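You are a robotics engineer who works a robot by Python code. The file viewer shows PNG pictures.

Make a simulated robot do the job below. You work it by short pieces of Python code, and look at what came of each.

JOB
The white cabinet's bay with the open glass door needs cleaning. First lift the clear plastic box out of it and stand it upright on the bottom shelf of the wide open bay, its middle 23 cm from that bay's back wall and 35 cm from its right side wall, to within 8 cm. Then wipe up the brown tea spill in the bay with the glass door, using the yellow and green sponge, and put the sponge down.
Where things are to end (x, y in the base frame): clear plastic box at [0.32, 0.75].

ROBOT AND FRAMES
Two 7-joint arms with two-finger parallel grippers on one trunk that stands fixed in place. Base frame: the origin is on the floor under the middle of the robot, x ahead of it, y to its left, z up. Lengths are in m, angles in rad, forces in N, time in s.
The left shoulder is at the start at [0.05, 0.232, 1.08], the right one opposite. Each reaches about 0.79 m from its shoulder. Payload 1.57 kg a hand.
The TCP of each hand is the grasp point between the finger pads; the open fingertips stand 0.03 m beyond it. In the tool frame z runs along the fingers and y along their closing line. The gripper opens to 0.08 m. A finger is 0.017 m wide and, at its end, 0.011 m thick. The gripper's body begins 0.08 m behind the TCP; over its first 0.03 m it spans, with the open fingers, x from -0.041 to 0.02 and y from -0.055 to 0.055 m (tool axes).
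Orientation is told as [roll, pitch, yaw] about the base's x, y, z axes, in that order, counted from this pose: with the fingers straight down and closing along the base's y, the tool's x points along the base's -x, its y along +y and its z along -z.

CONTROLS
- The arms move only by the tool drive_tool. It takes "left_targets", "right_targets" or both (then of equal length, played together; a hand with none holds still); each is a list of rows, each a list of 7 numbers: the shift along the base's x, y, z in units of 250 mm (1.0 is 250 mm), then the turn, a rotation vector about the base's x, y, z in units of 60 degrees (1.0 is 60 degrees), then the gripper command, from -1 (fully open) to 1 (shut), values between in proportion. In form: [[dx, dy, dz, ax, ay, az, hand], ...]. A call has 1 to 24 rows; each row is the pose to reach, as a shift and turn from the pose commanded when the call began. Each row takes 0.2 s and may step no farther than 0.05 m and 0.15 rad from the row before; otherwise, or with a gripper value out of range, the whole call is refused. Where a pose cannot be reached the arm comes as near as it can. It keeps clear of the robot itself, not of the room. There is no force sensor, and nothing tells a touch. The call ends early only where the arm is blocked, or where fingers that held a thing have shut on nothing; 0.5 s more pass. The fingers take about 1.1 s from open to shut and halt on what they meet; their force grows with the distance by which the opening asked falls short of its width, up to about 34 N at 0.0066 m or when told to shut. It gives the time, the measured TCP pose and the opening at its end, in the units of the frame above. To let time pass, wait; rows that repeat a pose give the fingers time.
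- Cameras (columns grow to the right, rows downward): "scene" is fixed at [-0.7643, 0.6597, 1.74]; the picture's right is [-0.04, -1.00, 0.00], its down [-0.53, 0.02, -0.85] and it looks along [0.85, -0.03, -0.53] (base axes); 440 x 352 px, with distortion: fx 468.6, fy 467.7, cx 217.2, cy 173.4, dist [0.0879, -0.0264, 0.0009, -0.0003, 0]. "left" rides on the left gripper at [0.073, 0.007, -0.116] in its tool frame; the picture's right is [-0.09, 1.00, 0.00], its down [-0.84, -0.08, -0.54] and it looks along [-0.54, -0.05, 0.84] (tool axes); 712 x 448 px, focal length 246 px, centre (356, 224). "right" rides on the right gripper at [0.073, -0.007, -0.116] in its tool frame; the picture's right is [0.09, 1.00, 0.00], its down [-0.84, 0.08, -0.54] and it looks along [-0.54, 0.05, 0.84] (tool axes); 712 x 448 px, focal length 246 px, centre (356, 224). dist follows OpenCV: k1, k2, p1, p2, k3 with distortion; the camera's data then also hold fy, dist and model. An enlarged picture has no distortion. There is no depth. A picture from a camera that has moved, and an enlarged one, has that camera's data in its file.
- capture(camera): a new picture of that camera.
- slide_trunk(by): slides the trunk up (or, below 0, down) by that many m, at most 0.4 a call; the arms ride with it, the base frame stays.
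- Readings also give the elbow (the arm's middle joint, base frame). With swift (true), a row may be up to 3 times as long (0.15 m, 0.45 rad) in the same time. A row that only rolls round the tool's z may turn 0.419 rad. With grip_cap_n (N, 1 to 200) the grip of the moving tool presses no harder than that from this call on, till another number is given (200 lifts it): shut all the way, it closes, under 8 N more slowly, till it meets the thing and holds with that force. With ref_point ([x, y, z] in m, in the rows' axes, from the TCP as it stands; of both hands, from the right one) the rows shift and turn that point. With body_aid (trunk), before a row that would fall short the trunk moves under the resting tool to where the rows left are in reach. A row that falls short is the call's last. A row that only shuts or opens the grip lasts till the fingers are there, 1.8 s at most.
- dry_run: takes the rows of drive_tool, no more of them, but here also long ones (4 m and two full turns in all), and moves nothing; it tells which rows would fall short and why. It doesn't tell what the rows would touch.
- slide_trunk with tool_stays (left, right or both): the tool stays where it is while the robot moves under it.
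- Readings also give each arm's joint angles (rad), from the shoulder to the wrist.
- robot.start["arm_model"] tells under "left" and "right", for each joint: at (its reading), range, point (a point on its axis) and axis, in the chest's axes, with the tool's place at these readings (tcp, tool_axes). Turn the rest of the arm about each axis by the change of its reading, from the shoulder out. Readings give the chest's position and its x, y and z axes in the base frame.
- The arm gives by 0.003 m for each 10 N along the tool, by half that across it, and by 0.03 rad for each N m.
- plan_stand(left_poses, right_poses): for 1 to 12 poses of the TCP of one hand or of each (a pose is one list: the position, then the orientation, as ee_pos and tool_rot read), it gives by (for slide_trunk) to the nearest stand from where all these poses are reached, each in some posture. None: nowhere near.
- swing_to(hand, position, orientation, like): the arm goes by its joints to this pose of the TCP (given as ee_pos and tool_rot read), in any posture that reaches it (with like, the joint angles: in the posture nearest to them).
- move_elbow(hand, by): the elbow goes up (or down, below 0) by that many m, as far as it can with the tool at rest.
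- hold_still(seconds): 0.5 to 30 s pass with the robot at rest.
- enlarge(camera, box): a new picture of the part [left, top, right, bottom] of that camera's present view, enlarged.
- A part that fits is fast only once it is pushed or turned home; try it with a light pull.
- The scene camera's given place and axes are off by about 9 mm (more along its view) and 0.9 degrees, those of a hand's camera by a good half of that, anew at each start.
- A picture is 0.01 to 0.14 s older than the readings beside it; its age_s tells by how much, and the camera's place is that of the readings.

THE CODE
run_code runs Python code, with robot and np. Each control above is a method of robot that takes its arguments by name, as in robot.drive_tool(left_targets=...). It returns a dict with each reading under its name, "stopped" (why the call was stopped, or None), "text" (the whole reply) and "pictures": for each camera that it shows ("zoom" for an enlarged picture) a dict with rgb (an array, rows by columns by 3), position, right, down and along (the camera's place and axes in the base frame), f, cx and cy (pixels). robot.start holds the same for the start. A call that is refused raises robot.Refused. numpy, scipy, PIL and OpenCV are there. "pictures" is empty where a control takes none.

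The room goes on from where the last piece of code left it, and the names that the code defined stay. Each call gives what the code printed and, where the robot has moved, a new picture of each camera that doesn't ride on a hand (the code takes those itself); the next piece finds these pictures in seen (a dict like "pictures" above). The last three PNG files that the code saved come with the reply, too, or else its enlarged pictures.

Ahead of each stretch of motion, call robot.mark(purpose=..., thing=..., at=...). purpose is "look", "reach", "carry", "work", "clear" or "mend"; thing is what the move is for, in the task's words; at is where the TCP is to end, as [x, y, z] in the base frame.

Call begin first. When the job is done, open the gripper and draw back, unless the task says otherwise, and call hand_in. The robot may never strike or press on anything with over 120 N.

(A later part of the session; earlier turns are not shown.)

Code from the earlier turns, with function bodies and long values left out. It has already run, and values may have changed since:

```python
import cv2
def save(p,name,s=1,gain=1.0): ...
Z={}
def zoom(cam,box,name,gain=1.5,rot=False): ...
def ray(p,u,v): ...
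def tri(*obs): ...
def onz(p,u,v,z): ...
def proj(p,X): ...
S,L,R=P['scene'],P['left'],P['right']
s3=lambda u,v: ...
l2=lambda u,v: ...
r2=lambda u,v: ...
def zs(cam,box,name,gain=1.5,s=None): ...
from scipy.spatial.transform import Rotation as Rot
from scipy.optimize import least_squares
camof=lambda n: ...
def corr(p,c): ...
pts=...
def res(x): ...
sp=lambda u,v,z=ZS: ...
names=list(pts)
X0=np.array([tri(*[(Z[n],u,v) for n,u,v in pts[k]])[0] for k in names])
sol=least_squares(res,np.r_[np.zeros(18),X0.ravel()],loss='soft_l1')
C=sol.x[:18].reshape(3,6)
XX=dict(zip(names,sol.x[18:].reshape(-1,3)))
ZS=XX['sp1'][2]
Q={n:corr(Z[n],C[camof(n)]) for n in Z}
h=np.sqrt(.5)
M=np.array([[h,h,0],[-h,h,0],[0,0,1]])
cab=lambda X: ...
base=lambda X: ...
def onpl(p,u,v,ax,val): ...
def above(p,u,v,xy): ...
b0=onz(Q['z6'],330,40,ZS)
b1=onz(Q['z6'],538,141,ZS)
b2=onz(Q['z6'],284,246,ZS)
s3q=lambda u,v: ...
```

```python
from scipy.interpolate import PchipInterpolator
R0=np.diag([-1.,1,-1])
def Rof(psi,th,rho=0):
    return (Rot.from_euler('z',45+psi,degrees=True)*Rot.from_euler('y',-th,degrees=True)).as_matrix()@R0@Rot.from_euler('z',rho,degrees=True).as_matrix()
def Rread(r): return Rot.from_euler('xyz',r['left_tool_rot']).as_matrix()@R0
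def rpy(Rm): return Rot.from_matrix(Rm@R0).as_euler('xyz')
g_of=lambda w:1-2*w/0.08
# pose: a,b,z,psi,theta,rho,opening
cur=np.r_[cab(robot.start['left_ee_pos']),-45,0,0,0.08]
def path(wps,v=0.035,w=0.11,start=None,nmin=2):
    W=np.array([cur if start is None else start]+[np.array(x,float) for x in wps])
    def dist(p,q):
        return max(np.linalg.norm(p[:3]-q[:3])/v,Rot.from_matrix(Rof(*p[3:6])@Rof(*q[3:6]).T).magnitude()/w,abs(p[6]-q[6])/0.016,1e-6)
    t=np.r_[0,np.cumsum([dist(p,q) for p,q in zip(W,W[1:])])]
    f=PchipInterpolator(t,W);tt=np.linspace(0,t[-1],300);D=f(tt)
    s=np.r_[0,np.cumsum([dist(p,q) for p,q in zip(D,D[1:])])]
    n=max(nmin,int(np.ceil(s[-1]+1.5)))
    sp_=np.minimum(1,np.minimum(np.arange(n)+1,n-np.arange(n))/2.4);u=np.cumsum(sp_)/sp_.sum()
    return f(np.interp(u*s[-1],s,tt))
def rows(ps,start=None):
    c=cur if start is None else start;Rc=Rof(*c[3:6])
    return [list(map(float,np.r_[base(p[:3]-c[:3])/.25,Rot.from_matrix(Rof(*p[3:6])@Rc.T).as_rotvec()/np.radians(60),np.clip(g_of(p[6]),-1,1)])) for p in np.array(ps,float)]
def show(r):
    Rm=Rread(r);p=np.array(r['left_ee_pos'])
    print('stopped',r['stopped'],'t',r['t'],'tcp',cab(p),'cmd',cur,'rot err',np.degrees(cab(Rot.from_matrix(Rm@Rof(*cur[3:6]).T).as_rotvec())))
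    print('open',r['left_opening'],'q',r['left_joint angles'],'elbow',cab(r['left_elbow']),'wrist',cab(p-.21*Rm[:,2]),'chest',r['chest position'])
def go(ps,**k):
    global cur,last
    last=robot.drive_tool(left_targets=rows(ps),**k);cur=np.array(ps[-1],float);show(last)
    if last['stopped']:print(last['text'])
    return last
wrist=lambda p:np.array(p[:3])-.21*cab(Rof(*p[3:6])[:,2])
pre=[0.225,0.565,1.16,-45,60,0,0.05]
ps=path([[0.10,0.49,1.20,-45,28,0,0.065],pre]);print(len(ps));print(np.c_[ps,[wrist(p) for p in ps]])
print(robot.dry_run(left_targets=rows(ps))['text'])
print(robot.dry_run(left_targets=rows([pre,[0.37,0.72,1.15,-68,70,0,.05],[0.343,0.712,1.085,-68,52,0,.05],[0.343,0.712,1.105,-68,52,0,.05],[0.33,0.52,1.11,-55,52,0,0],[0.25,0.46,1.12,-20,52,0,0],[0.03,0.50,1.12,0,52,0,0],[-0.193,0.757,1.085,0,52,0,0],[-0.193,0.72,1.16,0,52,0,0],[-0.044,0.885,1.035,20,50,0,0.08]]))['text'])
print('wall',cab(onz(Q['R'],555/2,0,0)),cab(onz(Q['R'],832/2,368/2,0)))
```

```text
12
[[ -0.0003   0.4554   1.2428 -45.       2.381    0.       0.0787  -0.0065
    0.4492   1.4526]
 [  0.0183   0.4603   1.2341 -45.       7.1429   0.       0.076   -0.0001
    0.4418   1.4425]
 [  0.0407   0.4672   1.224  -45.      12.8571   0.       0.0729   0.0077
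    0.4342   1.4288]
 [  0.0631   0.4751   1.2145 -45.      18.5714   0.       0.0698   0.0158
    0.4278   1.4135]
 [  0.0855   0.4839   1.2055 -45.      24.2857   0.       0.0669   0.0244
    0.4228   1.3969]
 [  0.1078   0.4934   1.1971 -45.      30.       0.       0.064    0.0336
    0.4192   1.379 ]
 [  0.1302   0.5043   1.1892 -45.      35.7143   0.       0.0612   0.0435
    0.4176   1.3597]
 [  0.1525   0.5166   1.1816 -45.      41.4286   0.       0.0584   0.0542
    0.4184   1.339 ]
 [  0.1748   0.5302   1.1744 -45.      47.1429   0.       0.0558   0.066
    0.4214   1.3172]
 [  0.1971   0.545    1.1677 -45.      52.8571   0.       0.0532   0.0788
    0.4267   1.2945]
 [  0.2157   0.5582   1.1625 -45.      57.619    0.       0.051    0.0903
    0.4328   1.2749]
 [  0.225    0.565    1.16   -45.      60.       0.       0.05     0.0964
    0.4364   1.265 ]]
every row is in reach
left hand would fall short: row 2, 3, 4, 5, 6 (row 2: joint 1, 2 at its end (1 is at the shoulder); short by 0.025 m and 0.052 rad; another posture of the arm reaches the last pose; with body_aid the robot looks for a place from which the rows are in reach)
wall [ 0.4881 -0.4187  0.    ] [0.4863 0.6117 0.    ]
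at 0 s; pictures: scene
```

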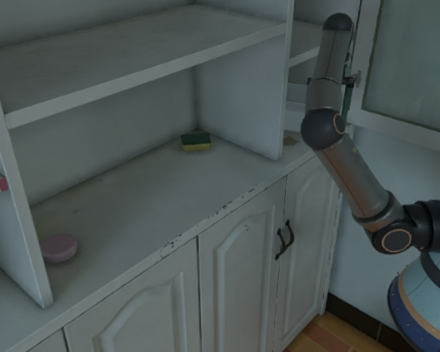

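```python
AM=robot.start['arm_model']['left']
qa=np.array(AM['at']);RG=np.array(AM['range']);PT=np.array(AM['point']);AX=np.array(AM['axis']);AX/=np.linalg.norm(AX,axis=1)[:,None]
CH=np.array(robot.start['chest position'])
def fk(q,ch=None):
    ch=CH if ch is None else ch
    Rm=np.eye(3);t=np.zeros(3);Ps=[]
    for i in range(7):
        Ps.append(Rm@PT[i]+t+ch)
        Ri=Rot.from_rotvec(AX[i]*(q[i]-qa[i])).as_matrix()
        t=Rm@(PT[i]-Ri@PT[i])+t;Rm=Rm@Ri
    return Rm@np.array(AM['tcp'])+t+ch,Rm@np.array(AM['tool_axes']).T,np.array(Ps)
def ik(p,q0,ez=None,ch=None,wq=0.002):
    X=base(p[:3]);Rt=Rof(*p[3:6])
    def f(q):
        x,Rm,Ps=fk(q,ch)
        return np.r_[x-X,0.3*Rot.from_matrix(Rm@Rt.T).as_rotvec(),wq*(q-q0),0 if ez is None else 0.05*(Ps[3,2]-ez)]
    s=least_squares(f,np.clip(q0,RG[:,0]+1e-4,RG[:,1]-1e-4),bounds=(RG[:,0],RG[:,1]))
    return s.x,np.linalg.norm(s.fun[:6])
print('max wrist reach',max(np.linalg.norm(fk([0,0,0,e,0,0,0])[2][5]-fk([0,0,0,e,0,0,0])[2][1]) for e in np.linspace(.035,.5,20)))
print(fk(np.zeros(7)))
keys={'pre':pre,'entry':[0.37,0.72,1.15,-68,70,0],'grasp':[0.343,0.712,1.085,-68,52,0],'out':[0.33,0.52,1.11,-55,52,0],'o2':[0.25,0.46,1.12,-20,52,0],'pass':[0.03,0.50,1.12,0,52,0],'place':[-0.193,0.757,1.085,0,52,0],'sponge':[-0.044,0.885,1.035,20,50,0],'wipe':[0.19,0.685,1.035,0,50,0]}
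for rho in(0,180):
  for seed in([1.3,.6,-1,1.2,1,.8,0],[1.3,.6,-1,1.2,1,-.8,0],[1.3,.6,-1,1.2,-2,.8,0],[1.3,.6,-1,1.2,-2,-.8,0]):
    q=np.array(seed);print('rho',rho,seed)
    for k,p in keys.items():
        p=list(p);p[5]+=rho
        q,e=ik(p,q,1.1);print('  ',k,np.round(q,2),round(e,4),cab(fk(q)[2][3]))
```

```text
max wrist reach 0.5808182917888913
(array([0.0498, 0.232 , 0.2924]), array([[-1.    ,  0.0001,  0.0001],
       [ 0.0001,  1.    , -0.0001],
       [-0.0001, -0.0001, -1.    ]]), array([[0.0496, 0.1676, 1.0818],
       [0.0496, 0.232 , 1.0818],
       [0.0496, 0.232 , 0.9934],
       [0.0697, 0.232 , 0.7873],
       [0.0497, 0.232 , 0.6961],
       [0.0497, 0.232 , 0.5024],
       [0.0498, 0.232 , 0.4474]]))
rho 0 [1.3, 0.6, -1, 1.2, 1, 0.8, 0]
   pre [ 1.64  0.86 -1.    1.88  0.94 -1.52  0.85] 0.0001 [-0.1342  0.4932  1.1062]
   entry [ 1.6   0.37 -0.72  0.61  1.24 -0.88 -0.39] 0.0002 [0.0017 0.4628 1.1045]
   grasp [ 1.6   0.36 -0.74  0.56  1.13 -1.15 -0.35] 0.0 [0.0048 0.4612 1.1056]
   out [ 1.58  0.56 -1.05  1.64  0.94 -1.47  0.77] 0.0001 [-0.0452  0.4819  1.0947]
   o2 [ 1.86  0.47 -1.32  1.86  0.98 -2.01  1.55] 0.0003 [-0.0281  0.464   1.1643]
   pass [ 2.46  1.06 -1.8   2.32  1.37 -2.01  1.78] 0.0004 [-0.2285  0.4484  1.2045]
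   place [ 2.1   1.7  -1.58  1.67  0.97 -1.38  0.65] 0.0001 [-0.3476  0.3972  1.0732]
   sponge [ 1.7   0.85 -1.43  0.68  0.72 -1.27  0.98] 0.0001 [-0.1308  0.4928  1.1114]
   wipe [ 1.64  0.7  -1.38  1.43  0.71 -1.69  1.35] 0.0 [-0.0852  0.4904  1.1014]
rho 0 [1.3, 0.6, -1, 1.2, 1, -0.8, 0]
   pre [ 1.59  0.84 -0.94  1.88  0.92 -1.55  0.83] 0.0 [-0.1283  0.4938  1.0983]
   entry [ 1.59  0.36 -0.69  0.61  1.21 -0.89 -0.4 ] 0.0002 [0.003  0.4622 1.1033]
   grasp [ 1.6   0.35 -0.72  0.56  1.11 -1.16 -0.36] 0.0 [0.0056 0.4608 1.1049]
   out [ 1.58  0.56 -1.04  1.64  0.94 -1.47  0.76] 0.0001 [-0.045   0.4818  1.0944]
   o2 [ 1.86  0.47 -1.32  1.86  0.98 -2.01  1.55] 0.0003 [-0.0281  0.464   1.1643]
   pass [ 2.46  1.06 -1.8   2.32  1.37 -2.01  1.78] 0.0004 [-0.2285  0.4484  1.2045]
   place [ 2.1   1.7  -1.58  1.67  0.97 -1.38  0.65] 0.0001 [-0.3476  0.3972  1.0732]
   sponge [ 1.7   0.85 -1.43  0.68  0.72 -1.27  0.98] 0.0001 [-0.1308  0.4928  1.1114]
   wipe [ 1.64  0.7  -1.38  1.43  0.71 -1.69  1.35] 0.0 [-0.0852  0.4904  1.1014]
rho 0 [1.3, 0.6, -1, 1.2, -2, 0.8, 0]
   pre [ 1.66  0.87 -1.03  1.88 -2.19  1.5  -2.28] 0.0 [-0.1367  0.4928  1.11  ]
   entry [ 1.84  0.6  -1.62  0.97 -1.58  0.53 -3.  ] 0.0377 [-0.0607  0.4783  1.1488]
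   grasp [ 1.83  0.61 -1.63  1.01 -1.57  0.82 -3.  ] 0.0446 [-0.0646  0.4802  1.1447]
   out [ 1.65  0.59 -1.15  1.64 -2.15  1.42 -2.34] 0.0 [-0.0537  0.4831  1.1103]
   o2 [ 1.86  0.47 -1.32  1.86 -2.16  2.01 -1.59] 0.0003 [-0.028   0.4639  1.1643]
   pass [ 2.46  1.06 -1.8   2.32 -1.77  2.01 -1.36] 0.0004 [-0.2285  0.4484  1.2046]
   place [ 2.1   1.7  -1.58  1.67 -2.17  1.38 -2.49] 0.0001 [-0.3476  0.3973  1.0732]
   sponge [ 1.7   0.85 -1.43  0.68 -2.42  1.27 -2.16] 0.0001 [-0.1307  0.4928  1.1115]
   wipe [ 1.64  0.7  -1.38  1.43 -2.43  1.69 -1.79] 0.0 [-0.0851  0.4904  1.1014]
rho 0 [1.3, 0.6, -1, 1.2, -2, -0.8, 0]
   pre [ 1.52  0.8  -0.83  1.88  0.87 -1.6   0.79] 0.0001 [-0.1169  0.494   1.084 ]
   entry [ 1.58  0.35 -0.64  0.61  1.17 -0.91 -0.4 ] 0.0002 [0.0057 0.4611 1.1011]
   grasp [ 1.59  0.35 -0.68  0.56  1.08 -1.16 -0.36] 0.0 [0.0071 0.4601 1.1035]
   out [ 1.58  0.55 -1.04  1.64  0.93 -1.47  0.76] 0.0001 [-0.0447  0.4817  1.0937]
   o2 [ 1.86  0.47 -1.32  1.86  0.98 -2.01  1.55] 0.0003 [-0.0281  0.464   1.1643]
   pass [ 2.46  1.06 -1.8   2.32  1.37 -2.01  1.78] 0.0004 [-0.2285  0.4484  1.2045]
   place [ 2.1   1.7  -1.58  1.67  0.97 -1.38  0.65] 0.0001 [-0.3476  0.3972  1.0732]
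   sponge [ 1.7   0.85 -1.43  0.68  0.72 -1.27  0.98] 0.0001 [-0.1308  0.4928  1.1114]
   wipe [ 1.64  0.7  -1.38  1.43  0.71 -1.69  1.35] 0.0 [-0.0852  0.4904  1.1014]
rho 180 [1.3, 0.6, -1, 1.2, 1, 0.8, 0]
   pre [ 1.66  0.87 -1.04  1.88 -2.18  1.5   0.87] 0.0001 [-0.1375  0.4927  1.1109]
   entry [ 1.6   0.37 -0.74  0.61 -1.89  0.88 -0.39] 0.0002 [0.0009 0.4631 1.1052]
   grasp [ 1.6   0.36 -0.75  0.56 -2.    1.15 -0.35] 0.0 [0.0043 0.4613 1.106 ]
   out [ 1.58  0.56 -1.05  1.64 -2.2   1.47  0.77] 0.0001 [-0.0453  0.4819  1.0949]
   o2 [ 1.86  0.47 -1.32  1.86 -2.16  2.01  1.55] 0.0003 [-0.0281  0.4639  1.1643]
   pass [ 2.46  1.06 -1.8   2.32 -1.77  2.01  1.78] 0.0004 [-0.2285  0.4484  1.2046]
   place [ 2.1   1.7  -1.58  1.67 -2.17  1.38  0.65] 0.0001 [-0.3476  0.3972  1.0732]
   sponge [ 1.7   0.85 -1.43  0.68 -2.42  1.27  0.98] 0.0001 [-0.1309  0.4928  1.1114]
   wipe [ 1.64  0.7  -1.38  1.43 -2.43  1.69  1.35] 0.0 [-0.0852  0.4904  1.1014]
rho 180 [1.3, 0.6, -1, 1.2, 1, -0.8, 0]
   pre [ 1.66  0.87 -1.02  1.88  0.95 -1.51 -2.28] 0.0 [-0.1365  0.4929  1.1094]
   entry [ 1.84  0.6  -1.62  0.97  1.56 -0.53 -3.  ] 0.0376 [-0.0607  0.4784  1.1487]
   grasp [ 1.83  0.61 -1.63  1.01  1.57 -0.82 -3.  ] 0.0445 [-0.0647  0.4803  1.1446]
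   out [ 1.65  0.59 -1.15  1.64  0.99 -1.42 -2.34] 0.0 [-0.0539  0.4831  1.1103]
   o2 [ 1.86  0.47 -1.32  1.86  0.98 -2.01 -1.59] 0.0003 [-0.0281  0.464   1.1643]
   pass [ 2.46  1.06 -1.8   2.32  1.37 -2.01 -1.36] 0.0004 [-0.2286  0.4484  1.2045]
   place [ 2.1   1.7  -1.58  1.67  0.97 -1.38 -2.49] 0.0001 [-0.3477  0.3971  1.0732]
   sponge [ 1.7   0.85 -1.43  0.68  0.72 -1.27 -2.16] 0.0001 [-0.131   0.4928  1.1114]
   wipe [ 1.64  0.7  -1.38  1.43  0.71 -1.69 -1.79] 0.0 [-0.0853  0.4904  1.1014]
rho 180 [1.3, 0.6, -1, 1.2, -2, 0.8, 0]
   pre [ 1.6   0.84 -0.94  1.88 -2.22  1.54  0.83] 0.0 [-0.1288  0.4938  1.0989]
   entry [ 1.59  0.36 -0.69  0.61 -1.93  0.89 -0.4 ] 0.0002 [0.0029 0.4623 1.1034]
   grasp [ 1.6   0.36 -0.72  0.56 -2.03  1.16 -0.36] 0.0 [0.0055 0.4609 1.1049]
   out [ 1.58  0.56 -1.04  1.64 -2.21  1.47  0.76] 0.0001 [-0.0451  0.4818  1.0944]
   o2 [ 1.86  0.47 -1.32  1.86 -2.16  2.01  1.55] 0.0003 [-0.0281  0.4639  1.1643]
   pass [ 2.46  1.06 -1.8   2.32 -1.77  2.01  1.78] 0.0004 [-0.2285  0.4484  1.2046]
   place [ 2.1   1.7  -1.58  1.67 -2.17  1.38  0.65] 0.0001 [-0.3476  0.3972  1.0732]
   sponge [ 1.7   0.85 -1.43  0.68 -2.42  1.27  0.98] 0.0001 [-0.1309  0.4928  1.1114]
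   wipe [ 1.64  0.7  -1.38  1.43 -2.43  1.69  1.35] 0.0 [-0.0852  0.4904  1.1014]
rho 180 [1.3, 0.6, -1, 1.2, -2, -0.8, 0]
   pre [ 1.64  0.86 -1.    1.88 -2.2   1.51  0.85] 0.0001 [-0.1346  0.4932  1.1068]
   entry [ 1.6   0.37 -0.72  0.61 -1.9   0.88 -0.39] 0.0002 [0.0016 0.4629 1.1046]
   grasp [ 1.6   0.36 -0.74  0.56 -2.01  1.15 -0.35] 0.0 [0.0047 0.4612 1.1057]
   out [ 1.58  0.56 -1.05  1.64 -2.2   1.47  0.77] 0.0001 [-0.0453  0.4819  1.0947]
   o2 [ 1.86  0.47 -1.32  1.86 -2.16  2.01  1.55] 0.0003 [-0.0281  0.4639  1.1643]
   pass [ 2.46  1.06 -1.8   2.32 -1.77  2.01  1.78] 0.0004 [-0.2285  0.4484  1.2046]
   place [ 2.1   1.7  -1.58  1.67 -2.17  1.38  0.65] 0.0001 [-0.3476  0.3972  1.0732]
   sponge [ 1.7   0.85 -1.43  0.68 -2.42  1.27  0.98] 0.0001 [-0.1309  0.4928  1.1114]
   wipe [ 1.64  0.7  -1.38  1.43 -2.43  1.69  1.35] 0.0 [-0.0852  0.4904  1.1014]
at 0 s; pictures: none, as the robot has not moved
```

```python
q0=np.array(robot.start['left_joint angles'])
for pr in ([0.225,0.565,1.16,-45,60,0,0.05],[0.25,0.59,1.17,-50,62,0,0.05]):
 for ez in (1.0,1.06,1.12):
    q1,e=ik(pr,np.array([1.6,.85,-1,1.88,.94,-1.5,.85]),ez);print(ez,q1,e)
    for t in np.linspace(0,1,9):
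        x,Rm,Ps=fk(q0+(q1-q0)*t);print('  tip',cab(x+.03*Rm[:,2]),'wr',cab(Ps[5]),'el',cab(Ps[3]))
```

```text
1.0 [ 1.2649  0.5131 -0.41    1.876   0.5761 -1.8362  0.5192] 4.935971643329055e-05
  tip [-0.0092  0.4525  1.2179] wr [-0.0089  0.4523  1.4579] el [-0.2319  0.3365  1.3219]
  tip [-0.0799  0.5148  1.1919] wr [-0.1021  0.4961  1.4302] el [-0.2929  0.3534  1.2727]
  tip [-0.1259  0.5646  1.1427] wr [-0.1635  0.5334  1.3777] el [-0.3299  0.3738  1.2091]
  tip [-0.1349  0.605   1.0843] wr [-0.1841  0.5637  1.3156] el [-0.3384  0.3986  1.1408]
  tip [-0.1036  0.6368  1.034 ] wr [-0.1636  0.5833  1.2601] el [-0.3176  0.4261  1.078 ]
  tip [-0.0369  0.6577  1.0077] wr [-0.1098  0.5861  1.2248] el [-0.2707  0.4528  1.0301]
  tip [0.054  0.6615 1.0163] wr [-0.0371  0.5652  1.2164] el [-0.2041  0.4736  1.0035]
  tip [0.1534 0.6397 1.0637] wr [0.0371 0.5155 1.233 ] el [-0.1262  0.483   1.0009]
  tip [0.2434 0.5834 1.145 ] wr [0.0964 0.4364 1.265 ] el [-0.0467  0.476   1.0209]
1.06 [ 1.4404  0.7386 -0.7189  1.8758  0.8085 -1.6606  0.7334] 1.4123983389626764e-05
  tip [-0.0092  0.4525  1.2179] wr [-0.0089  0.4523  1.4579] el [-0.2319  0.3365  1.3219]
  tip [-0.0783  0.5125  1.195 ] wr [-0.1024  0.4928  1.433 ] el [-0.2928  0.3465  1.2782]
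  tip [-0.1246  0.5606  1.1493] wr [-0.1654  0.528   1.3836] el [-0.3318  0.3621  1.221 ]
  tip [-0.1349  0.6001  1.0938] wr [-0.188   0.5576  1.324 ] el [-0.345   0.3847  1.1595]
  tip [-0.1053  0.6318  1.0455] wr [-0.169   0.5778  1.2705] el [-0.3315  0.4128  1.1034]
  tip [-0.0404  0.6534  1.0201] wr [-0.1159  0.5819  1.2364] el [-0.294   0.443   1.0616]
  tip [0.0491 0.6586 1.0279] wr [-0.0429  0.5623  1.2276] el [-0.2382  0.4702  1.0405]
  tip [0.149  0.6385 1.0716] wr [0.033  0.5139 1.2408] el [-0.1714  0.4886  1.0429]
  tip [0.2434 0.5834 1.145 ] wr [0.0964 0.4364 1.265 ] el [-0.102   0.4927  1.0673]
1.12 [ 1.7021  0.8819 -1.0862  1.8758  0.9755 -1.476   0.8818] 3.534722035802146e-06
  tip [-0.0092  0.4525  1.2179] wr [-0.0089  0.4523  1.4579] el [-0.2319  0.3365  1.3219]
  tip [-0.0802  0.5126  1.1976] wr [-0.1083  0.491   1.4349] el [-0.2954  0.3396  1.281 ]
  tip [-0.1282  0.5607  1.1526] wr [-0.1761  0.5252  1.3851] el [-0.3371  0.3508  1.226 ]
  tip [-0.1379  0.6001  1.0967] wr [-0.2003  0.5553  1.3241] el [-0.3528  0.3716  1.1672]
  tip [-0.1053  0.6318  1.0489] wr [-0.1793  0.5766  1.2705] el [-0.3422  0.4005  1.1154]
  tip [-0.037   0.6527  1.0256] wr [-0.1223  0.5813  1.2383] el [-0.3086  0.4333  1.0804]
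  tip [0.0539 0.6566 1.0358] wr [-0.0456  0.5611  1.2322] el [-0.2586  0.464   1.0684]
  tip [0.1522 0.6357 1.079 ] wr [0.0321 0.5118 1.2457] el [-0.2002  0.4856  1.0816]
  tip [0.2434 0.5834 1.145 ] wr [0.0964 0.4364 1.265 ] el [-0.1418  0.4919  1.1174]
1.0 [ 1.2785  0.4857 -0.3835  1.7318  0.5989 -1.6899  0.3867] 5.953937094489074e-05
  tip [-0.0092  0.4525  1.2179] wr [-0.0089  0.4523  1.4579] el [-0.2319  0.3365  1.3219]
  tip [-0.0766  0.519   1.1961] wr [-0.1071  0.4979  1.4332] el [-0.2936  0.3536  1.272 ]
  tip [-0.1212  0.5742  1.15  ] wr [-0.1735  0.5378  1.3814] el [-0.3305  0.3744  1.2074]
  tip [-0.1295  0.6199  1.0928] wr [-0.1981  0.5722  1.3178] el [-0.3381  0.3996  1.1383]
  tip [-0.0966  0.6564  1.0422] wr [-0.1791  0.5973  1.2597] el [-0.3158  0.4275  1.0752]
  tip [-0.0269  0.6806  1.0151] wr [-0.1235  0.6067  1.2219] el [-0.2671  0.4543  1.0276]
  tip [0.0685 0.6863 1.0233] wr [-0.0453  0.5924  1.2126] el [-0.1986  0.4747  1.0022]
  tip [0.1737 0.6648 1.0717] wr [0.0377 0.548  1.2312] el [-0.1193  0.483   1.0015]
  tip [0.2703 0.607  1.1559] wr [0.108  0.4708 1.2685] el [-0.039   0.4741  1.0236]
1.06 [ 1.4441  0.7109 -0.7113  1.7317  0.8295 -1.5117  0.5914] 1.7576682944077852e-05
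  tip [-0.0092  0.4525  1.2179] wr [-0.0089  0.4523  1.4579] el [-0.2319  0.3365  1.3219]
  tip [-0.0752  0.5172  1.1986] wr [-0.1071  0.4953  1.4354] el [-0.2932  0.3469  1.2775]
  tip [-0.1203  0.5711  1.1554] wr [-0.1748  0.5334  1.3861] el [-0.3322  0.3631  1.2193]
  tip [-0.13    0.6161  1.1008] wr [-0.2008  0.5671  1.3248] el [-0.3446  0.3862  1.1569]
  tip [-0.0987  0.6526  1.0522] wr [-0.183   0.5926  1.2688] el [-0.3298  0.4147  1.1003]
  tip [-0.0306  0.6776  1.0262] wr [-0.1279  0.603   1.2325] el [-0.2906  0.445   1.0587]
  tip [0.0638 0.6845 1.0341] wr [-0.0497  0.5897  1.2232] el [-0.2329  0.4719  1.0383]
  tip [0.1695 0.6642 1.0794] wr [0.0344 0.5462 1.2388] el [-0.1645  0.4894  1.0418]
  tip [0.2703 0.607  1.1559] wr [0.108  0.4708 1.2686] el [-0.0939  0.4919  1.0676]
1.12 [ 1.6967  0.8533 -1.0927  1.7316  1.0017 -1.3248  0.7363] 7.615949544742829e-06
  tip [-0.0092  0.4525  1.2179] wr [-0.0089  0.4523  1.4579] el [-0.2319  0.3365  1.3219]
  tip [-0.0771  0.5177  1.2006] wr [-0.1127  0.494   1.4368] el [-0.2957  0.3403  1.2802]
  tip [-0.1243  0.5717  1.1578] wr [-0.1849  0.5315  1.3865] el [-0.3372  0.3522  1.2244]
  tip [-0.1335  0.6169  1.1026] wr [-0.2122  0.5656  1.3235] el [-0.3521  0.3736  1.1648]
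  tip [-0.0993  0.6535  1.0544] wr [-0.1919  0.5921  1.2671] el [-0.3402  0.403   1.1126]
  tip [-0.0274  0.6778  1.0306] wr [-0.1326  0.6028  1.2328] el [-0.3049  0.4361  1.0776]
  tip [0.0687 0.6832 1.0413] wr [-0.0508  0.5886  1.2267] el [-0.2531  0.4665  1.0662]
  tip [0.1731 0.6619 1.0865] wr [0.0346 0.5441 1.2432] el [-0.193   0.4873  1.0802]
  tip [0.2703 0.607  1.1559] wr [0.108  0.4708 1.2686] el [-0.1332  0.4922  1.117 ]
at 0 s; pictures: none, as the robot has not moved
```

```python
def fromwrist(w,psi,th,rho=0,op=.05): return np.r_[np.array(w)+.21*cab(Rof(psi,th,rho)[:,2]),psi,th,rho,op]
out=[]
for wa in(-0.06,-0.02,0.03):
 for wb in(0.36,0.40):
  for wz in(1.24,1.29):
   for psi,th in((-50,55),(-60,65)):
    pr=fromwrist([wa,wb,wz],psi,th)
    for ez in(1.0,1.06):
     q1,e=ik(pr,np.array([1.2,1.0,-.7,2,.94,-1.6,.85]),ez)
     if e>1e-3:continue
     T=[fk(q0+(q1-q0)*t) for t in np.linspace(0,1,15)]
     X=np.array([cab(t[0]) for t in T]);W=np.array([cab(t[2][5]) for t in T])
     out.append(np.r_[wa,wb,wz,psi,th,ez,X[:,1].max(),W[:,1].max(),min(X[0,2],X[-1,2])-X[:,2].min(),np.linalg.norm(np.diff(X,axis=0),axis=1).sum(),np.linalg.norm(X[0]-X[-1]),q1])
np.set_printoptions(precision=3,linewidth=200)
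for o in out:
    if o[8]<0.075:print(o)
np.set_printoptions(precision=4)
```

```text
[ -0.06    0.36    1.24  -50.     55.      1.      0.527   0.486   0.041   0.409   0.153   1.05    0.952  -0.06    2.443   1.231  -2.007   0.795]
[ -0.06    0.36    1.24  -50.     55.      1.06    0.529   0.476   0.026   0.384   0.153   1.173   1.259  -0.299   2.443   1.36   -1.699   0.886]
[ -0.06    0.36    1.24  -60.     65.      1.      0.535   0.488   0.06    0.43    0.149   1.046   0.904  -0.037   2.443   1.203  -1.824   0.687]
[ -0.06    0.36    1.24  -60.     65.      1.06    0.54    0.476   0.04    0.399   0.149   1.165   1.251  -0.288   2.443   1.329  -1.479   0.795]
[ -0.06    0.36    1.29  -50.     55.      1.      0.529   0.486   0.058   0.418   0.114   1.366   0.997  -0.26    2.306   1.341  -2.007   0.83 ]
[ -0.06    0.36    1.29  -50.     55.      1.06    0.529   0.486   0.058   0.418   0.114   1.369   0.997  -0.262   2.305   1.341  -2.007   0.831]
[ -0.06    0.4     1.24  -50.     55.      1.      0.55    0.495   0.036   0.399   0.162   0.947   1.009  -0.013   2.333   1.186  -1.885   0.65 ]
[ -0.06    0.4     1.24  -50.     55.      1.06    0.554   0.485   0.022   0.375   0.162   1.07    1.333  -0.283   2.333   1.335  -1.564   0.754]
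[ -0.06    0.4     1.24  -60.     65.      1.      0.555   0.496   0.052   0.409   0.155   0.946   0.996  -0.007   2.333   1.206  -1.667   0.563]
[ -0.06    0.4     1.24  -60.     65.      1.06    0.561   0.485   0.035   0.385   0.155   1.061   1.325  -0.271   2.333   1.334  -1.341   0.664]
[ -0.06    0.4     1.29  -50.     55.      1.      0.554   0.499   0.06    0.424   0.127   1.24    0.949  -0.144   2.205   1.222  -2.007   0.646]
[ -0.06    0.4     1.29  -50.     55.      1.06    0.553   0.494   0.053   0.41    0.127   1.306   1.102  -0.286   2.205   1.317  -1.853   0.697]
[ -0.06    0.4     1.29  -60.     65.      1.06    0.56    0.494   0.068   0.422   0.13    1.298   1.09   -0.272   2.205   1.325  -1.636   0.608]
[ -0.02    0.36    1.24  -50.     55.      1.      0.544   0.505   0.059   0.491   0.177   1.153   0.85   -0.258   2.388   1.096  -2.007   0.824]
[ -0.02    0.36    1.24  -50.     55.      1.06    0.546   0.498   0.047   0.476   0.177   1.311   1.078  -0.496   2.388   1.219  -1.777   0.931]
[ -0.02    0.36    1.24  -60.     65.      1.06    0.558   0.498   0.062   0.498   0.182   1.306   1.073  -0.489   2.388   1.178  -1.555   0.837]
[ -0.02    0.4     1.24  -50.     55.      1.      0.566   0.514   0.055   0.483   0.186   1.07    0.89   -0.2     2.282   1.055  -1.908   0.677]
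[ -0.02    0.4     1.24  -50.     55.      1.06    0.569   0.506   0.042   0.47    0.186   1.262   1.161  -0.511   2.282   1.208  -1.639   0.805]
[ -0.02    0.4     1.24  -60.     65.      1.      0.573   0.514   0.071   0.498   0.187   1.067   0.881  -0.193   2.282   1.07   -1.687   0.589]
[ -0.02    0.4     1.24  -60.     65.      1.06    0.579   0.506   0.056   0.487   0.187   1.256   1.157  -0.502   2.282   1.195  -1.414   0.716]
[ -0.02    0.4     1.29  -50.     55.      1.06    0.569   0.515   0.071   0.49    0.155   1.37    0.953  -0.396   2.157   1.186  -1.892   0.721]
[  0.03    0.36    1.24  -50.     55.      1.06    0.566   0.525   0.07    0.575   0.215   1.379   0.89   -0.642   2.289   1.063  -1.821   0.95 ]
[  0.03    0.4     1.24  -50.     55.      1.06    0.587   0.533   0.065   0.569   0.221   1.354   0.972  -0.655   2.19    1.067  -1.689   0.836]
at 0 s; pictures: none, as the robot has not moved
```

```python
out=[]
for wa in(-0.08,-0.05,-0.02):
 for wb in(0.39,0.42):
  for wz in(1.20,1.23,1.26):
   for psi,th in((-45,50),(-50,60),(-50,70)):
    pr=fromwrist([wa,wb,wz],psi,th)
    for ez in(1.07,):
     q1,e=ik(pr,np.array([1.2,1.3,-.4,2.3,1.2,-1.6,.85]),ez)
     if e>1e-3:continue
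     T=[fk(q0+(q1-q0)*t) for t in np.linspace(0,1,15)]
     X=np.array([cab(t[0]) for t in T]);W=np.array([cab(t[2][5]) for t in T])
     out.append(np.r_[wa,wb,wz,psi,th,X[:,0].min(),X[:,1].max(),X[:,2].min(),min(X[0,2],X[-1,2])-X[:,2].min(),np.linalg.norm(np.diff(X,axis=0),axis=1).sum()+np.linalg.norm(pre[:3]-X[-1]),q1])
np.set_printoptions(precision=3,linewidth=200)
for o in sorted(out,key=lambda o:o[9])[:30]:print(o)
np.set_printoptions(precision=4)
```

```text
[ -0.08    0.39    1.23  -50.     70.     -0.059   0.563   1.13    0.028   0.466   0.662   1.424   0.12    2.403   1.211  -1.315   0.781]
[ -0.08    0.39    1.23  -50.     60.     -0.064   0.545   1.111   0.014   0.474   0.66    1.426   0.121   2.403   1.335  -1.439   0.758]
[ -0.08    0.42    1.26  -50.     60.     -0.093   0.568   1.129   0.026   0.508   1.053   1.402  -0.221   2.242   1.364  -1.463   0.65 ]
[ -0.08    0.42    1.26  -50.     70.     -0.088   0.586   1.147   0.042   0.509   1.049   1.399  -0.216   2.242   1.254  -1.328   0.669]
[ -0.08    0.39    1.26  -50.     60.     -0.096   0.548   1.127   0.028   0.516   1.114   1.372  -0.22    2.33    1.378  -1.547   0.74 ]
[ -0.08    0.39    1.26  -50.     70.     -0.091   0.566   1.143   0.045   0.517   1.111   1.369  -0.215   2.33    1.258  -1.421   0.75 ]
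[ -0.08    0.42    1.26  -45.     50.     -0.104   0.555   1.111   0.014   0.529   1.06    1.407  -0.231   2.242   1.419  -1.639   0.7  ]
[ -0.08    0.39    1.26  -45.     50.     -0.106   0.534   1.109   0.016   0.534   1.121   1.378  -0.229   2.33    1.45   -1.716   0.796]
[ -0.08    0.42    1.23  -50.     70.     -0.1     0.597   1.133   0.025   0.539   1.256   1.603  -0.608   2.311   1.248  -1.076   0.758]
[ -0.08    0.42    1.23  -50.     60.     -0.103   0.578   1.112   0.013   0.542   1.254   1.603  -0.607   2.311   1.376  -1.206   0.704]
[ -0.05    0.42    1.2   -50.     70.     -0.085   0.607   1.102   0.026   0.544   0.925   1.463  -0.373   2.341   1.054  -1.128   0.836]
[ -0.05    0.42    1.23  -50.     70.     -0.097   0.602   1.116   0.042   0.55    1.112   1.37   -0.423   2.284   1.117  -1.262   0.765]
[ -0.05    0.42    1.23  -50.     60.     -0.1     0.583   1.098   0.027   0.553   1.116   1.371  -0.427   2.284   1.24   -1.388   0.736]
[ -0.05    0.39    1.2   -50.     70.     -0.088   0.588   1.099   0.029   0.555   0.979   1.438  -0.377   2.436   1.046  -1.223   0.912]
[ -0.05    0.42    1.2   -50.     60.     -0.088   0.588   1.081   0.014   0.555   0.932   1.464  -0.38    2.341   1.191  -1.246   0.785]
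[ -0.05    0.39    1.23  -50.     70.     -0.099   0.582   1.112   0.046   0.558   1.158   1.341  -0.418   2.374   1.114  -1.357   0.845]
[ -0.05    0.42    1.26  -50.     60.     -0.11    0.58    1.112   0.043   0.56    1.25    1.267  -0.43    2.216   1.261  -1.531   0.695]
[ -0.08    0.39    1.23  -45.     50.     -0.109   0.541   1.09    0.005   0.56    1.259   1.597  -0.551   2.403   1.465  -1.443   0.827]
[ -0.05    0.39    1.23  -50.     60.     -0.102   0.563   1.096   0.029   0.561   1.161   1.343  -0.422   2.374   1.245  -1.473   0.825]
[ -0.05    0.42    1.26  -50.     70.     -0.106   0.599   1.128   0.06    0.566   1.247   1.266  -0.427   2.216   1.147  -1.4     0.706]
[ -0.05    0.39    1.2   -50.     60.     -0.091   0.569   1.078   0.017   0.566   0.984   1.44   -0.384   2.436   1.188  -1.331   0.872]
[ -0.08    0.42    1.23  -45.     50.     -0.112   0.562   1.089   0.006   0.566   1.252   1.604  -0.605   2.311   1.44   -1.384   0.737]
[ -0.05    0.39    1.26  -50.     60.     -0.111   0.56    1.109   0.046   0.568   1.285   1.23   -0.414   2.302   1.27   -1.62    0.784]
[ -0.05    0.39    1.26  -50.     70.     -0.108   0.58    1.124   0.064   0.573   1.283   1.228  -0.411   2.302   1.146  -1.498   0.785]
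[ -0.05    0.42    1.23  -45.     50.     -0.11    0.567   1.08    0.015   0.575   1.122   1.374  -0.435   2.284   1.309  -1.561   0.781]
[ -0.05    0.42    1.26  -45.     50.     -0.121   0.565   1.096   0.029   0.576   1.255   1.271  -0.438   2.216   1.325  -1.706   0.749]
[ -0.05    0.39    1.23  -45.     50.     -0.111   0.547   1.078   0.017   0.58    1.167   1.346  -0.429   2.374   1.33   -1.638   0.875]
[ -0.05    0.39    1.26  -45.     50.     -0.12    0.544   1.094   0.031   0.58    1.291   1.234  -0.421   2.302   1.351  -1.788   0.846]
[ -0.05    0.42    1.2   -45.     50.     -0.098   0.572   1.059   0.006   0.582   0.94    1.467  -0.39    2.341   1.269  -1.417   0.818]
[ -0.08    0.39    1.2   -50.     70.     -0.116   0.588   1.108   0.02    0.589   1.428   1.672  -0.849   2.466   1.159  -1.039   0.898]
at 0 s; pictures: none, as the robot has not moved
```

```python
pr=fromwrist([-0.08,0.39,1.26],-50,60,0,0.08)
q1,e=ik(pr,np.array([1.114,1.372,-0.22,2.33,1.378,-1.547,0.74]),1.07)
robot.mark(purpose='reach',thing='clear plastic box',at=list(map(float,base([0.343,0.712,1.085]))))
last=robot.swing_to(hand='left',position=list(map(float,base(pr[:3]))),orientation=list(map(float,rpy(Rof(*pr[3:6])))),like=list(map(float,q1)))
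cur=pr.copy();show(last)
def hc(p,r=None):
    # hand camera picture with the fitted mount correction
    Rn=Rread(last if r is None else r)@Rread(robot.start).T
    return corr(p,np.r_[Rn@C[1,:3],Rn@C[1,3:]])
RD={}
def cap(name,cam='left',s=2,gain=1.4,box=None):
    r=robot.capture(camera=cam) if box is None else robot.enlarge(camera=cam,box=box)
    p=dict(r['pictures'][cam if box is None else 'zoom'])
    p['rgb']=cv2.resize(p['rgb'],None,fx=s,fy=s,interpolation=cv2.INTER_CUBIC);p['f']*=s;p['cx']=(p['cx']+.5)*s-.5;p['cy']=(p['cy']+.5)*s-.5
    if 'fy' in p:p['fy']*=s
    if cam=='left': # turn upright
        H,W=p['rgb'].shape[:2];p['rgb']=p['rgb'][::-1,::-1].copy();p['cx']=W-1-p['cx'];p['cy']=H-1-p['cy'];p['right']=-np.array(p['right']);p['down']=-np.array(p['down'])
    Z[name]=p;RD[name]=last
    Q[name]=hc(p) if cam=='left' else corr(p,C[0 if cam=='scene' else 2])
    save(p,name+'.png',1,gain);return Q[name]
cap('s1','scene',3);cap('l1');cap('s1z','scene',3,box=[270,30,380,165])
print(robot.dry_run(left_targets=rows([pre,[0.37,0.72,1.15,-68,70,0,.05],[0.343,0.712,1.085,-68,52,0,.05],[0.343,0.712,1.105,-68,52,0,.05],[0.33,0.52,1.11,-55,52,0,0],[0.25,0.46,1.12,-30,52,0,0],[0.03,0.50,1.12,-20,52,0,0],[-0.193,0.757,1.085,0,52,0,0],[-0.193,0.72,1.16,0,52,0,0],[-0.044,0.885,1.035,20,50,0,0.08]]))['text'])
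```

```text
stopped None t 2.0 tcp [0.0592 0.5078 1.1553] cmd [  0.0593   0.5069   1.155  -50.      60.       0.       0.08  ] rot err [ 0.0666 -0.0789  0.359 ]
open 0.08 q [0.552, 1.834, 0.15, 2.328, 1.548, -1.096, 0.794] elbow [-0.3486  0.3852  1.1556] wrist [-0.0795  0.3899  1.26  ] chest [-0.0004, -0.0001, 1.0818]
left hand would fall short: row 2, 3, 4 (row 2: joint 1, 2 at its end (1 is at the shoulder); short by 0.026 m and 0.052 rad; another posture of the arm reaches the last pose; with body_aid the robot looks for a place from which the rows are in reach)
at 2 s; pictures: scene, s1.png, l1.png, s1z.png
```

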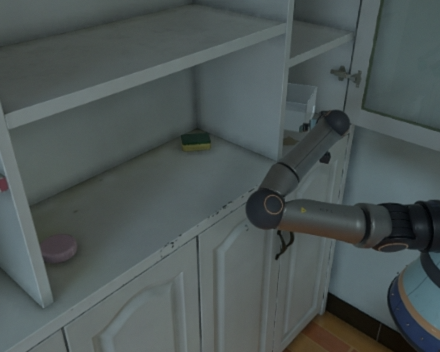

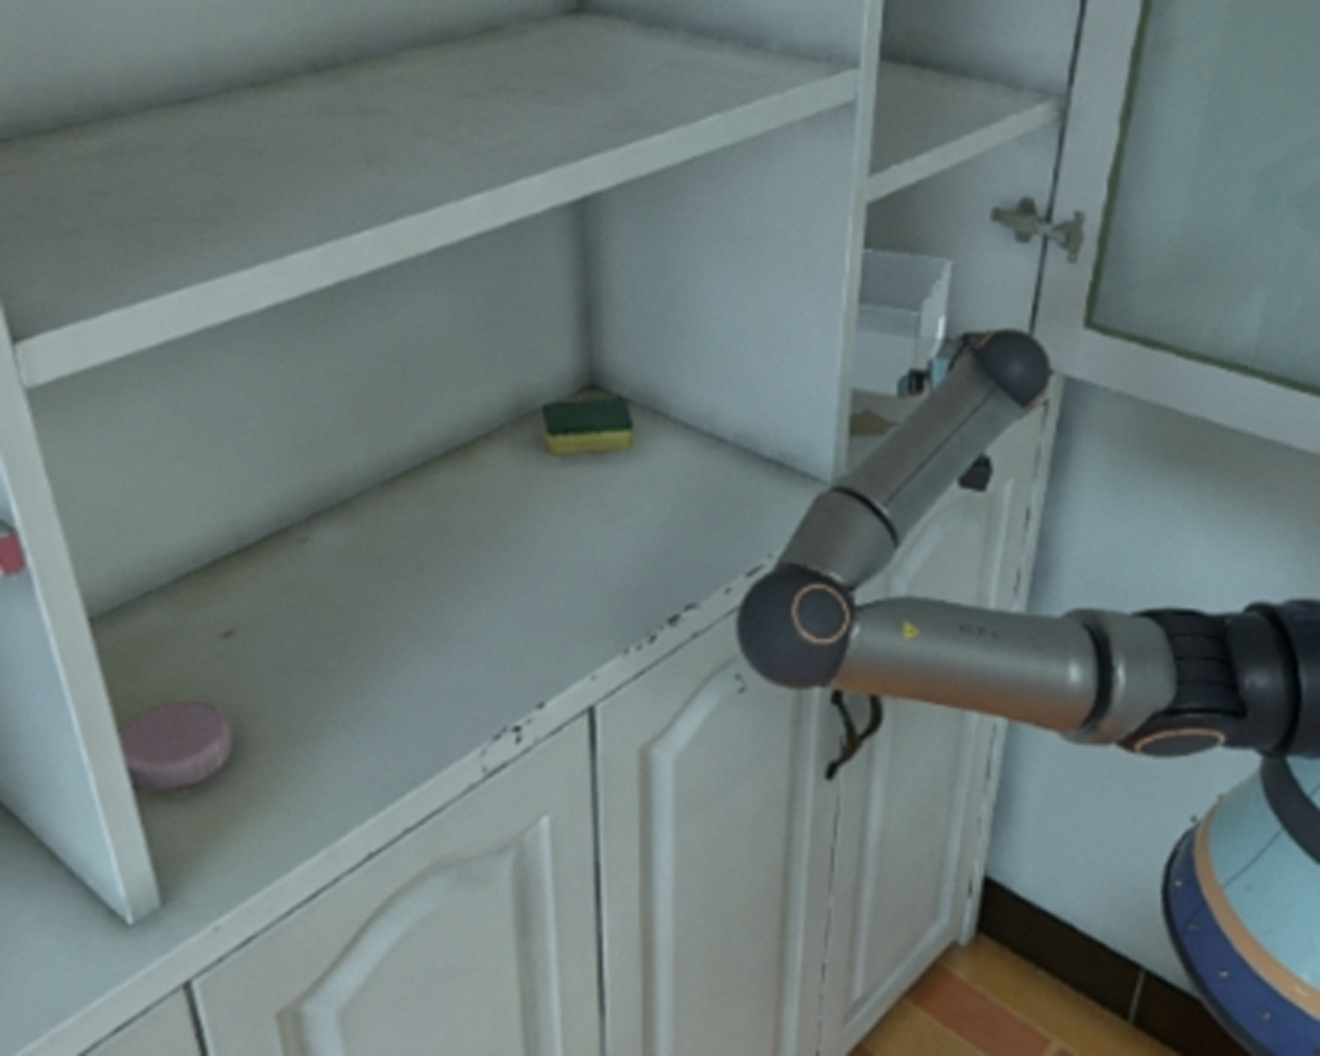

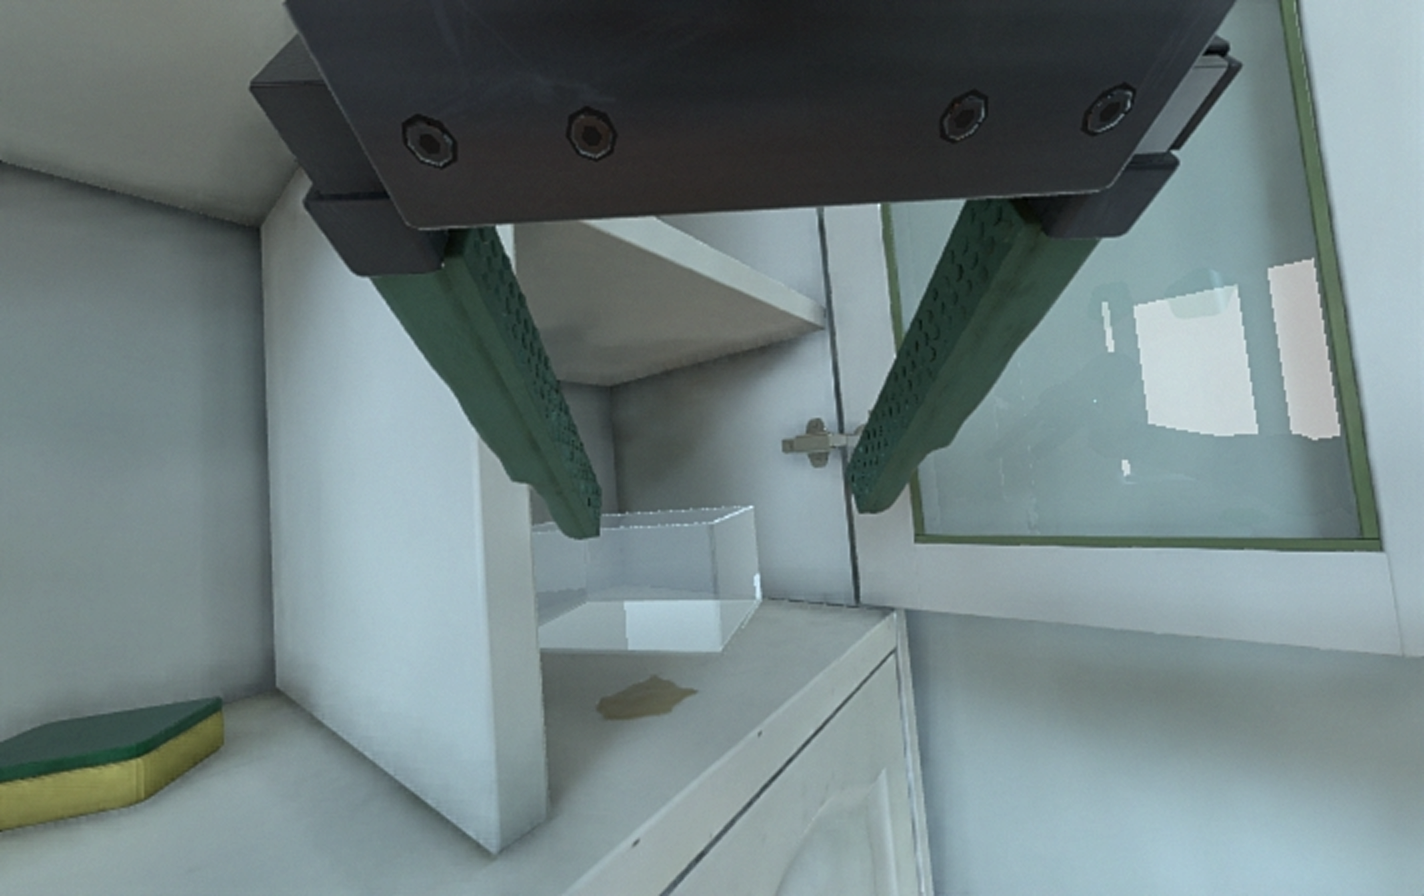

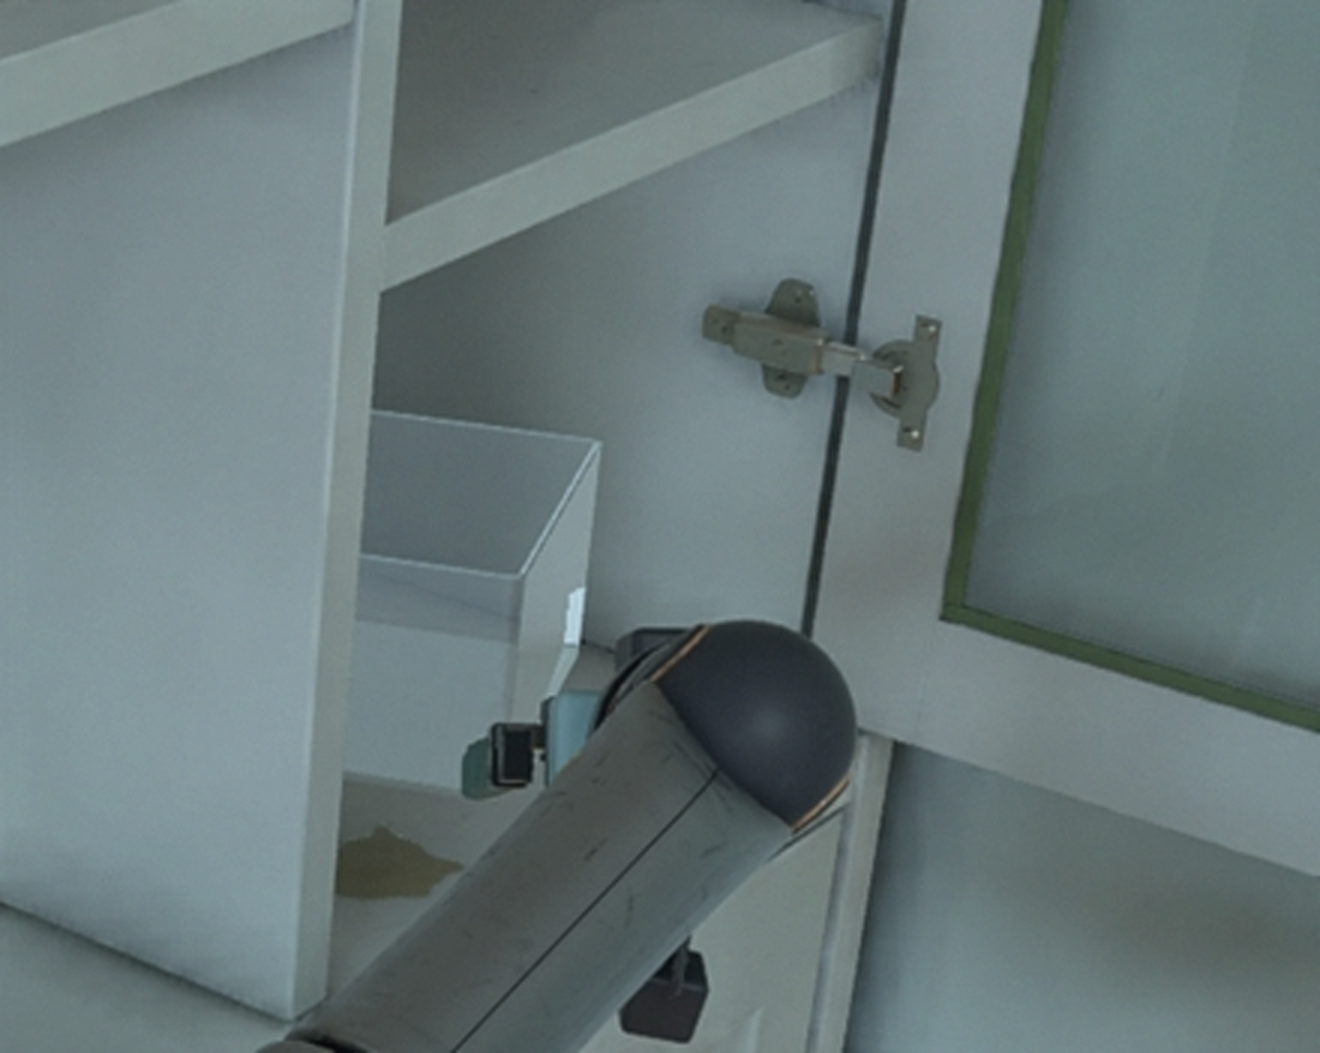

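```python
qc=np.array(last['left_joint angles'])
def ikfix(p,q0,j,val):
    X=base(p[:3]);Rt=Rof(*p[3:6])
    def f(q):
        x,Rm,Ps=fk(q);return np.r_[x-X,0.3*Rot.from_matrix(Rm@Rt.T).as_rotvec(),q[j]-val,1e-4*(q-q0)]
    s=least_squares(f,np.clip(q0,RG[:,0]+1e-4,RG[:,1]-1e-4),bounds=(RG[:,0],RG[:,1]));return s.x,np.linalg.norm(s.fun[:7])
q=qc.copy()
for v in np.arange(1.83,1.0,-.06):
    q,e=ikfix(cur,q,1,v);print(np.round(q,2),round(e,4),cab(fk(q)[2][3]))
def T(*o):
    x,e=tri(*[(Q[n],u,v) for n,u,v in o]);return cab(x),e
print('A top',T(('s1z',520,577),('l1',712,522),('z6',526,257)))
print('D top',T(('s1z',599,441),('l1',753,506)))
print('A bot',T(('l1',722,652),('z6',330,40),('z3',322,258)),cab(onz(Q['l1'],722,652,ZS)))
print('D bot',cab(onz(Q['l1'],762,598,ZS)))
print('shelf',T(('s1z',876,72),('l1',825,328)))
print('div',T(('s1z',292,1019),('l1',496,854)),T(('s1z',326,998),('l1',547,818)))
print('hinge',T(('s1z',705,322),('l1',783,446)),T(('s1z',822,355),('l1',831,440)))
print('door',T(('s1z',941,619),('l1',915,542)))
```

```text
[ 0.56  1.83  0.14  2.33  1.55 -1.1   0.79] 0.0 [-0.347   0.3826  1.1587]
[ 0.51  1.77  0.22  2.33  1.52 -1.16  0.79] 0.0 [-0.3419  0.3932  1.1459]
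[ 0.4   1.71  0.35  2.33  1.5  -1.22  0.78] 0.0 [-0.3355  0.4037  1.133 ]
[ 0.09  1.65  0.7   2.33  1.47 -1.29  0.78] 0.0 [-0.3273  0.4146  1.1191]
[-0.76  1.59  1.57  2.34  1.45 -1.34  0.75] 0.0063 [-0.3242  0.4197  1.1006]
[ 2.38  1.53 -1.57  2.33  1.45 -1.35  0.76] 0.0021 [-0.3207  0.4223  1.1051]
[ 1.36  1.47 -0.52  2.33  1.42 -1.44  0.76] 0.0 [-0.3056  0.4354  1.0908]
[ 1.17  1.41 -0.29  2.33  1.39 -1.51  0.75] 0.0 [-0.2942  0.4437  1.0788]
[ 1.09  1.35 -0.19  2.33  1.37 -1.57  0.74] 0.0 [-0.2824  0.4509  1.0678]
[ 1.05  1.29 -0.12  2.33  1.34 -1.63  0.72] 0.0 [-0.27    0.4573  1.0576]
[ 1.03  1.23 -0.08  2.33  1.32 -1.69  0.71] 0.0 [-0.257   0.4629  1.048 ]
[ 1.03  1.17 -0.04  2.33  1.29 -1.75  0.69] 0.0 [-0.2433  0.4679  1.0389]
[ 1.02  1.11 -0.01  2.33  1.26 -1.81  0.67] 0.0 [-0.229   0.4721  1.0305]
[ 1.02  1.05  0.02  2.33  1.23 -1.87  0.65] 0.0 [-0.2141  0.4755  1.0227]
A top (array([0.2743, 0.6798, 1.1097]), [0.0015, 0.002, 0.0007])
D top (array([0.4412, 0.7451, 1.1062]), [0.0012, 0.0012])
A bot (array([0.2738, 0.6798, 1.0034]), [0.002, 0.0008, 0.0023]) [0.2785 0.6811 1.001 ]
D bot [0.4355 0.7382 1.001 ]
shelf (array([0.4507, 0.6394, 1.2967]), [0.0011, 0.0011])
div (array([0.0552, 0.6327, 1.0033]), [0.0011, 0.0011]) (array([0.0798, 0.6338, 1.0023]), [0.0009, 0.0009])
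hinge (array([0.445 , 0.7005, 1.1734]), [0.0014, 0.0014]) (array([0.44  , 0.6395, 1.1742]), [0.0009, 0.0009])
door (array([0.4443, 0.5657, 1.0683]), [0.001, 0.001])
at 2 s; pictures: none, as the robot has not moved
```

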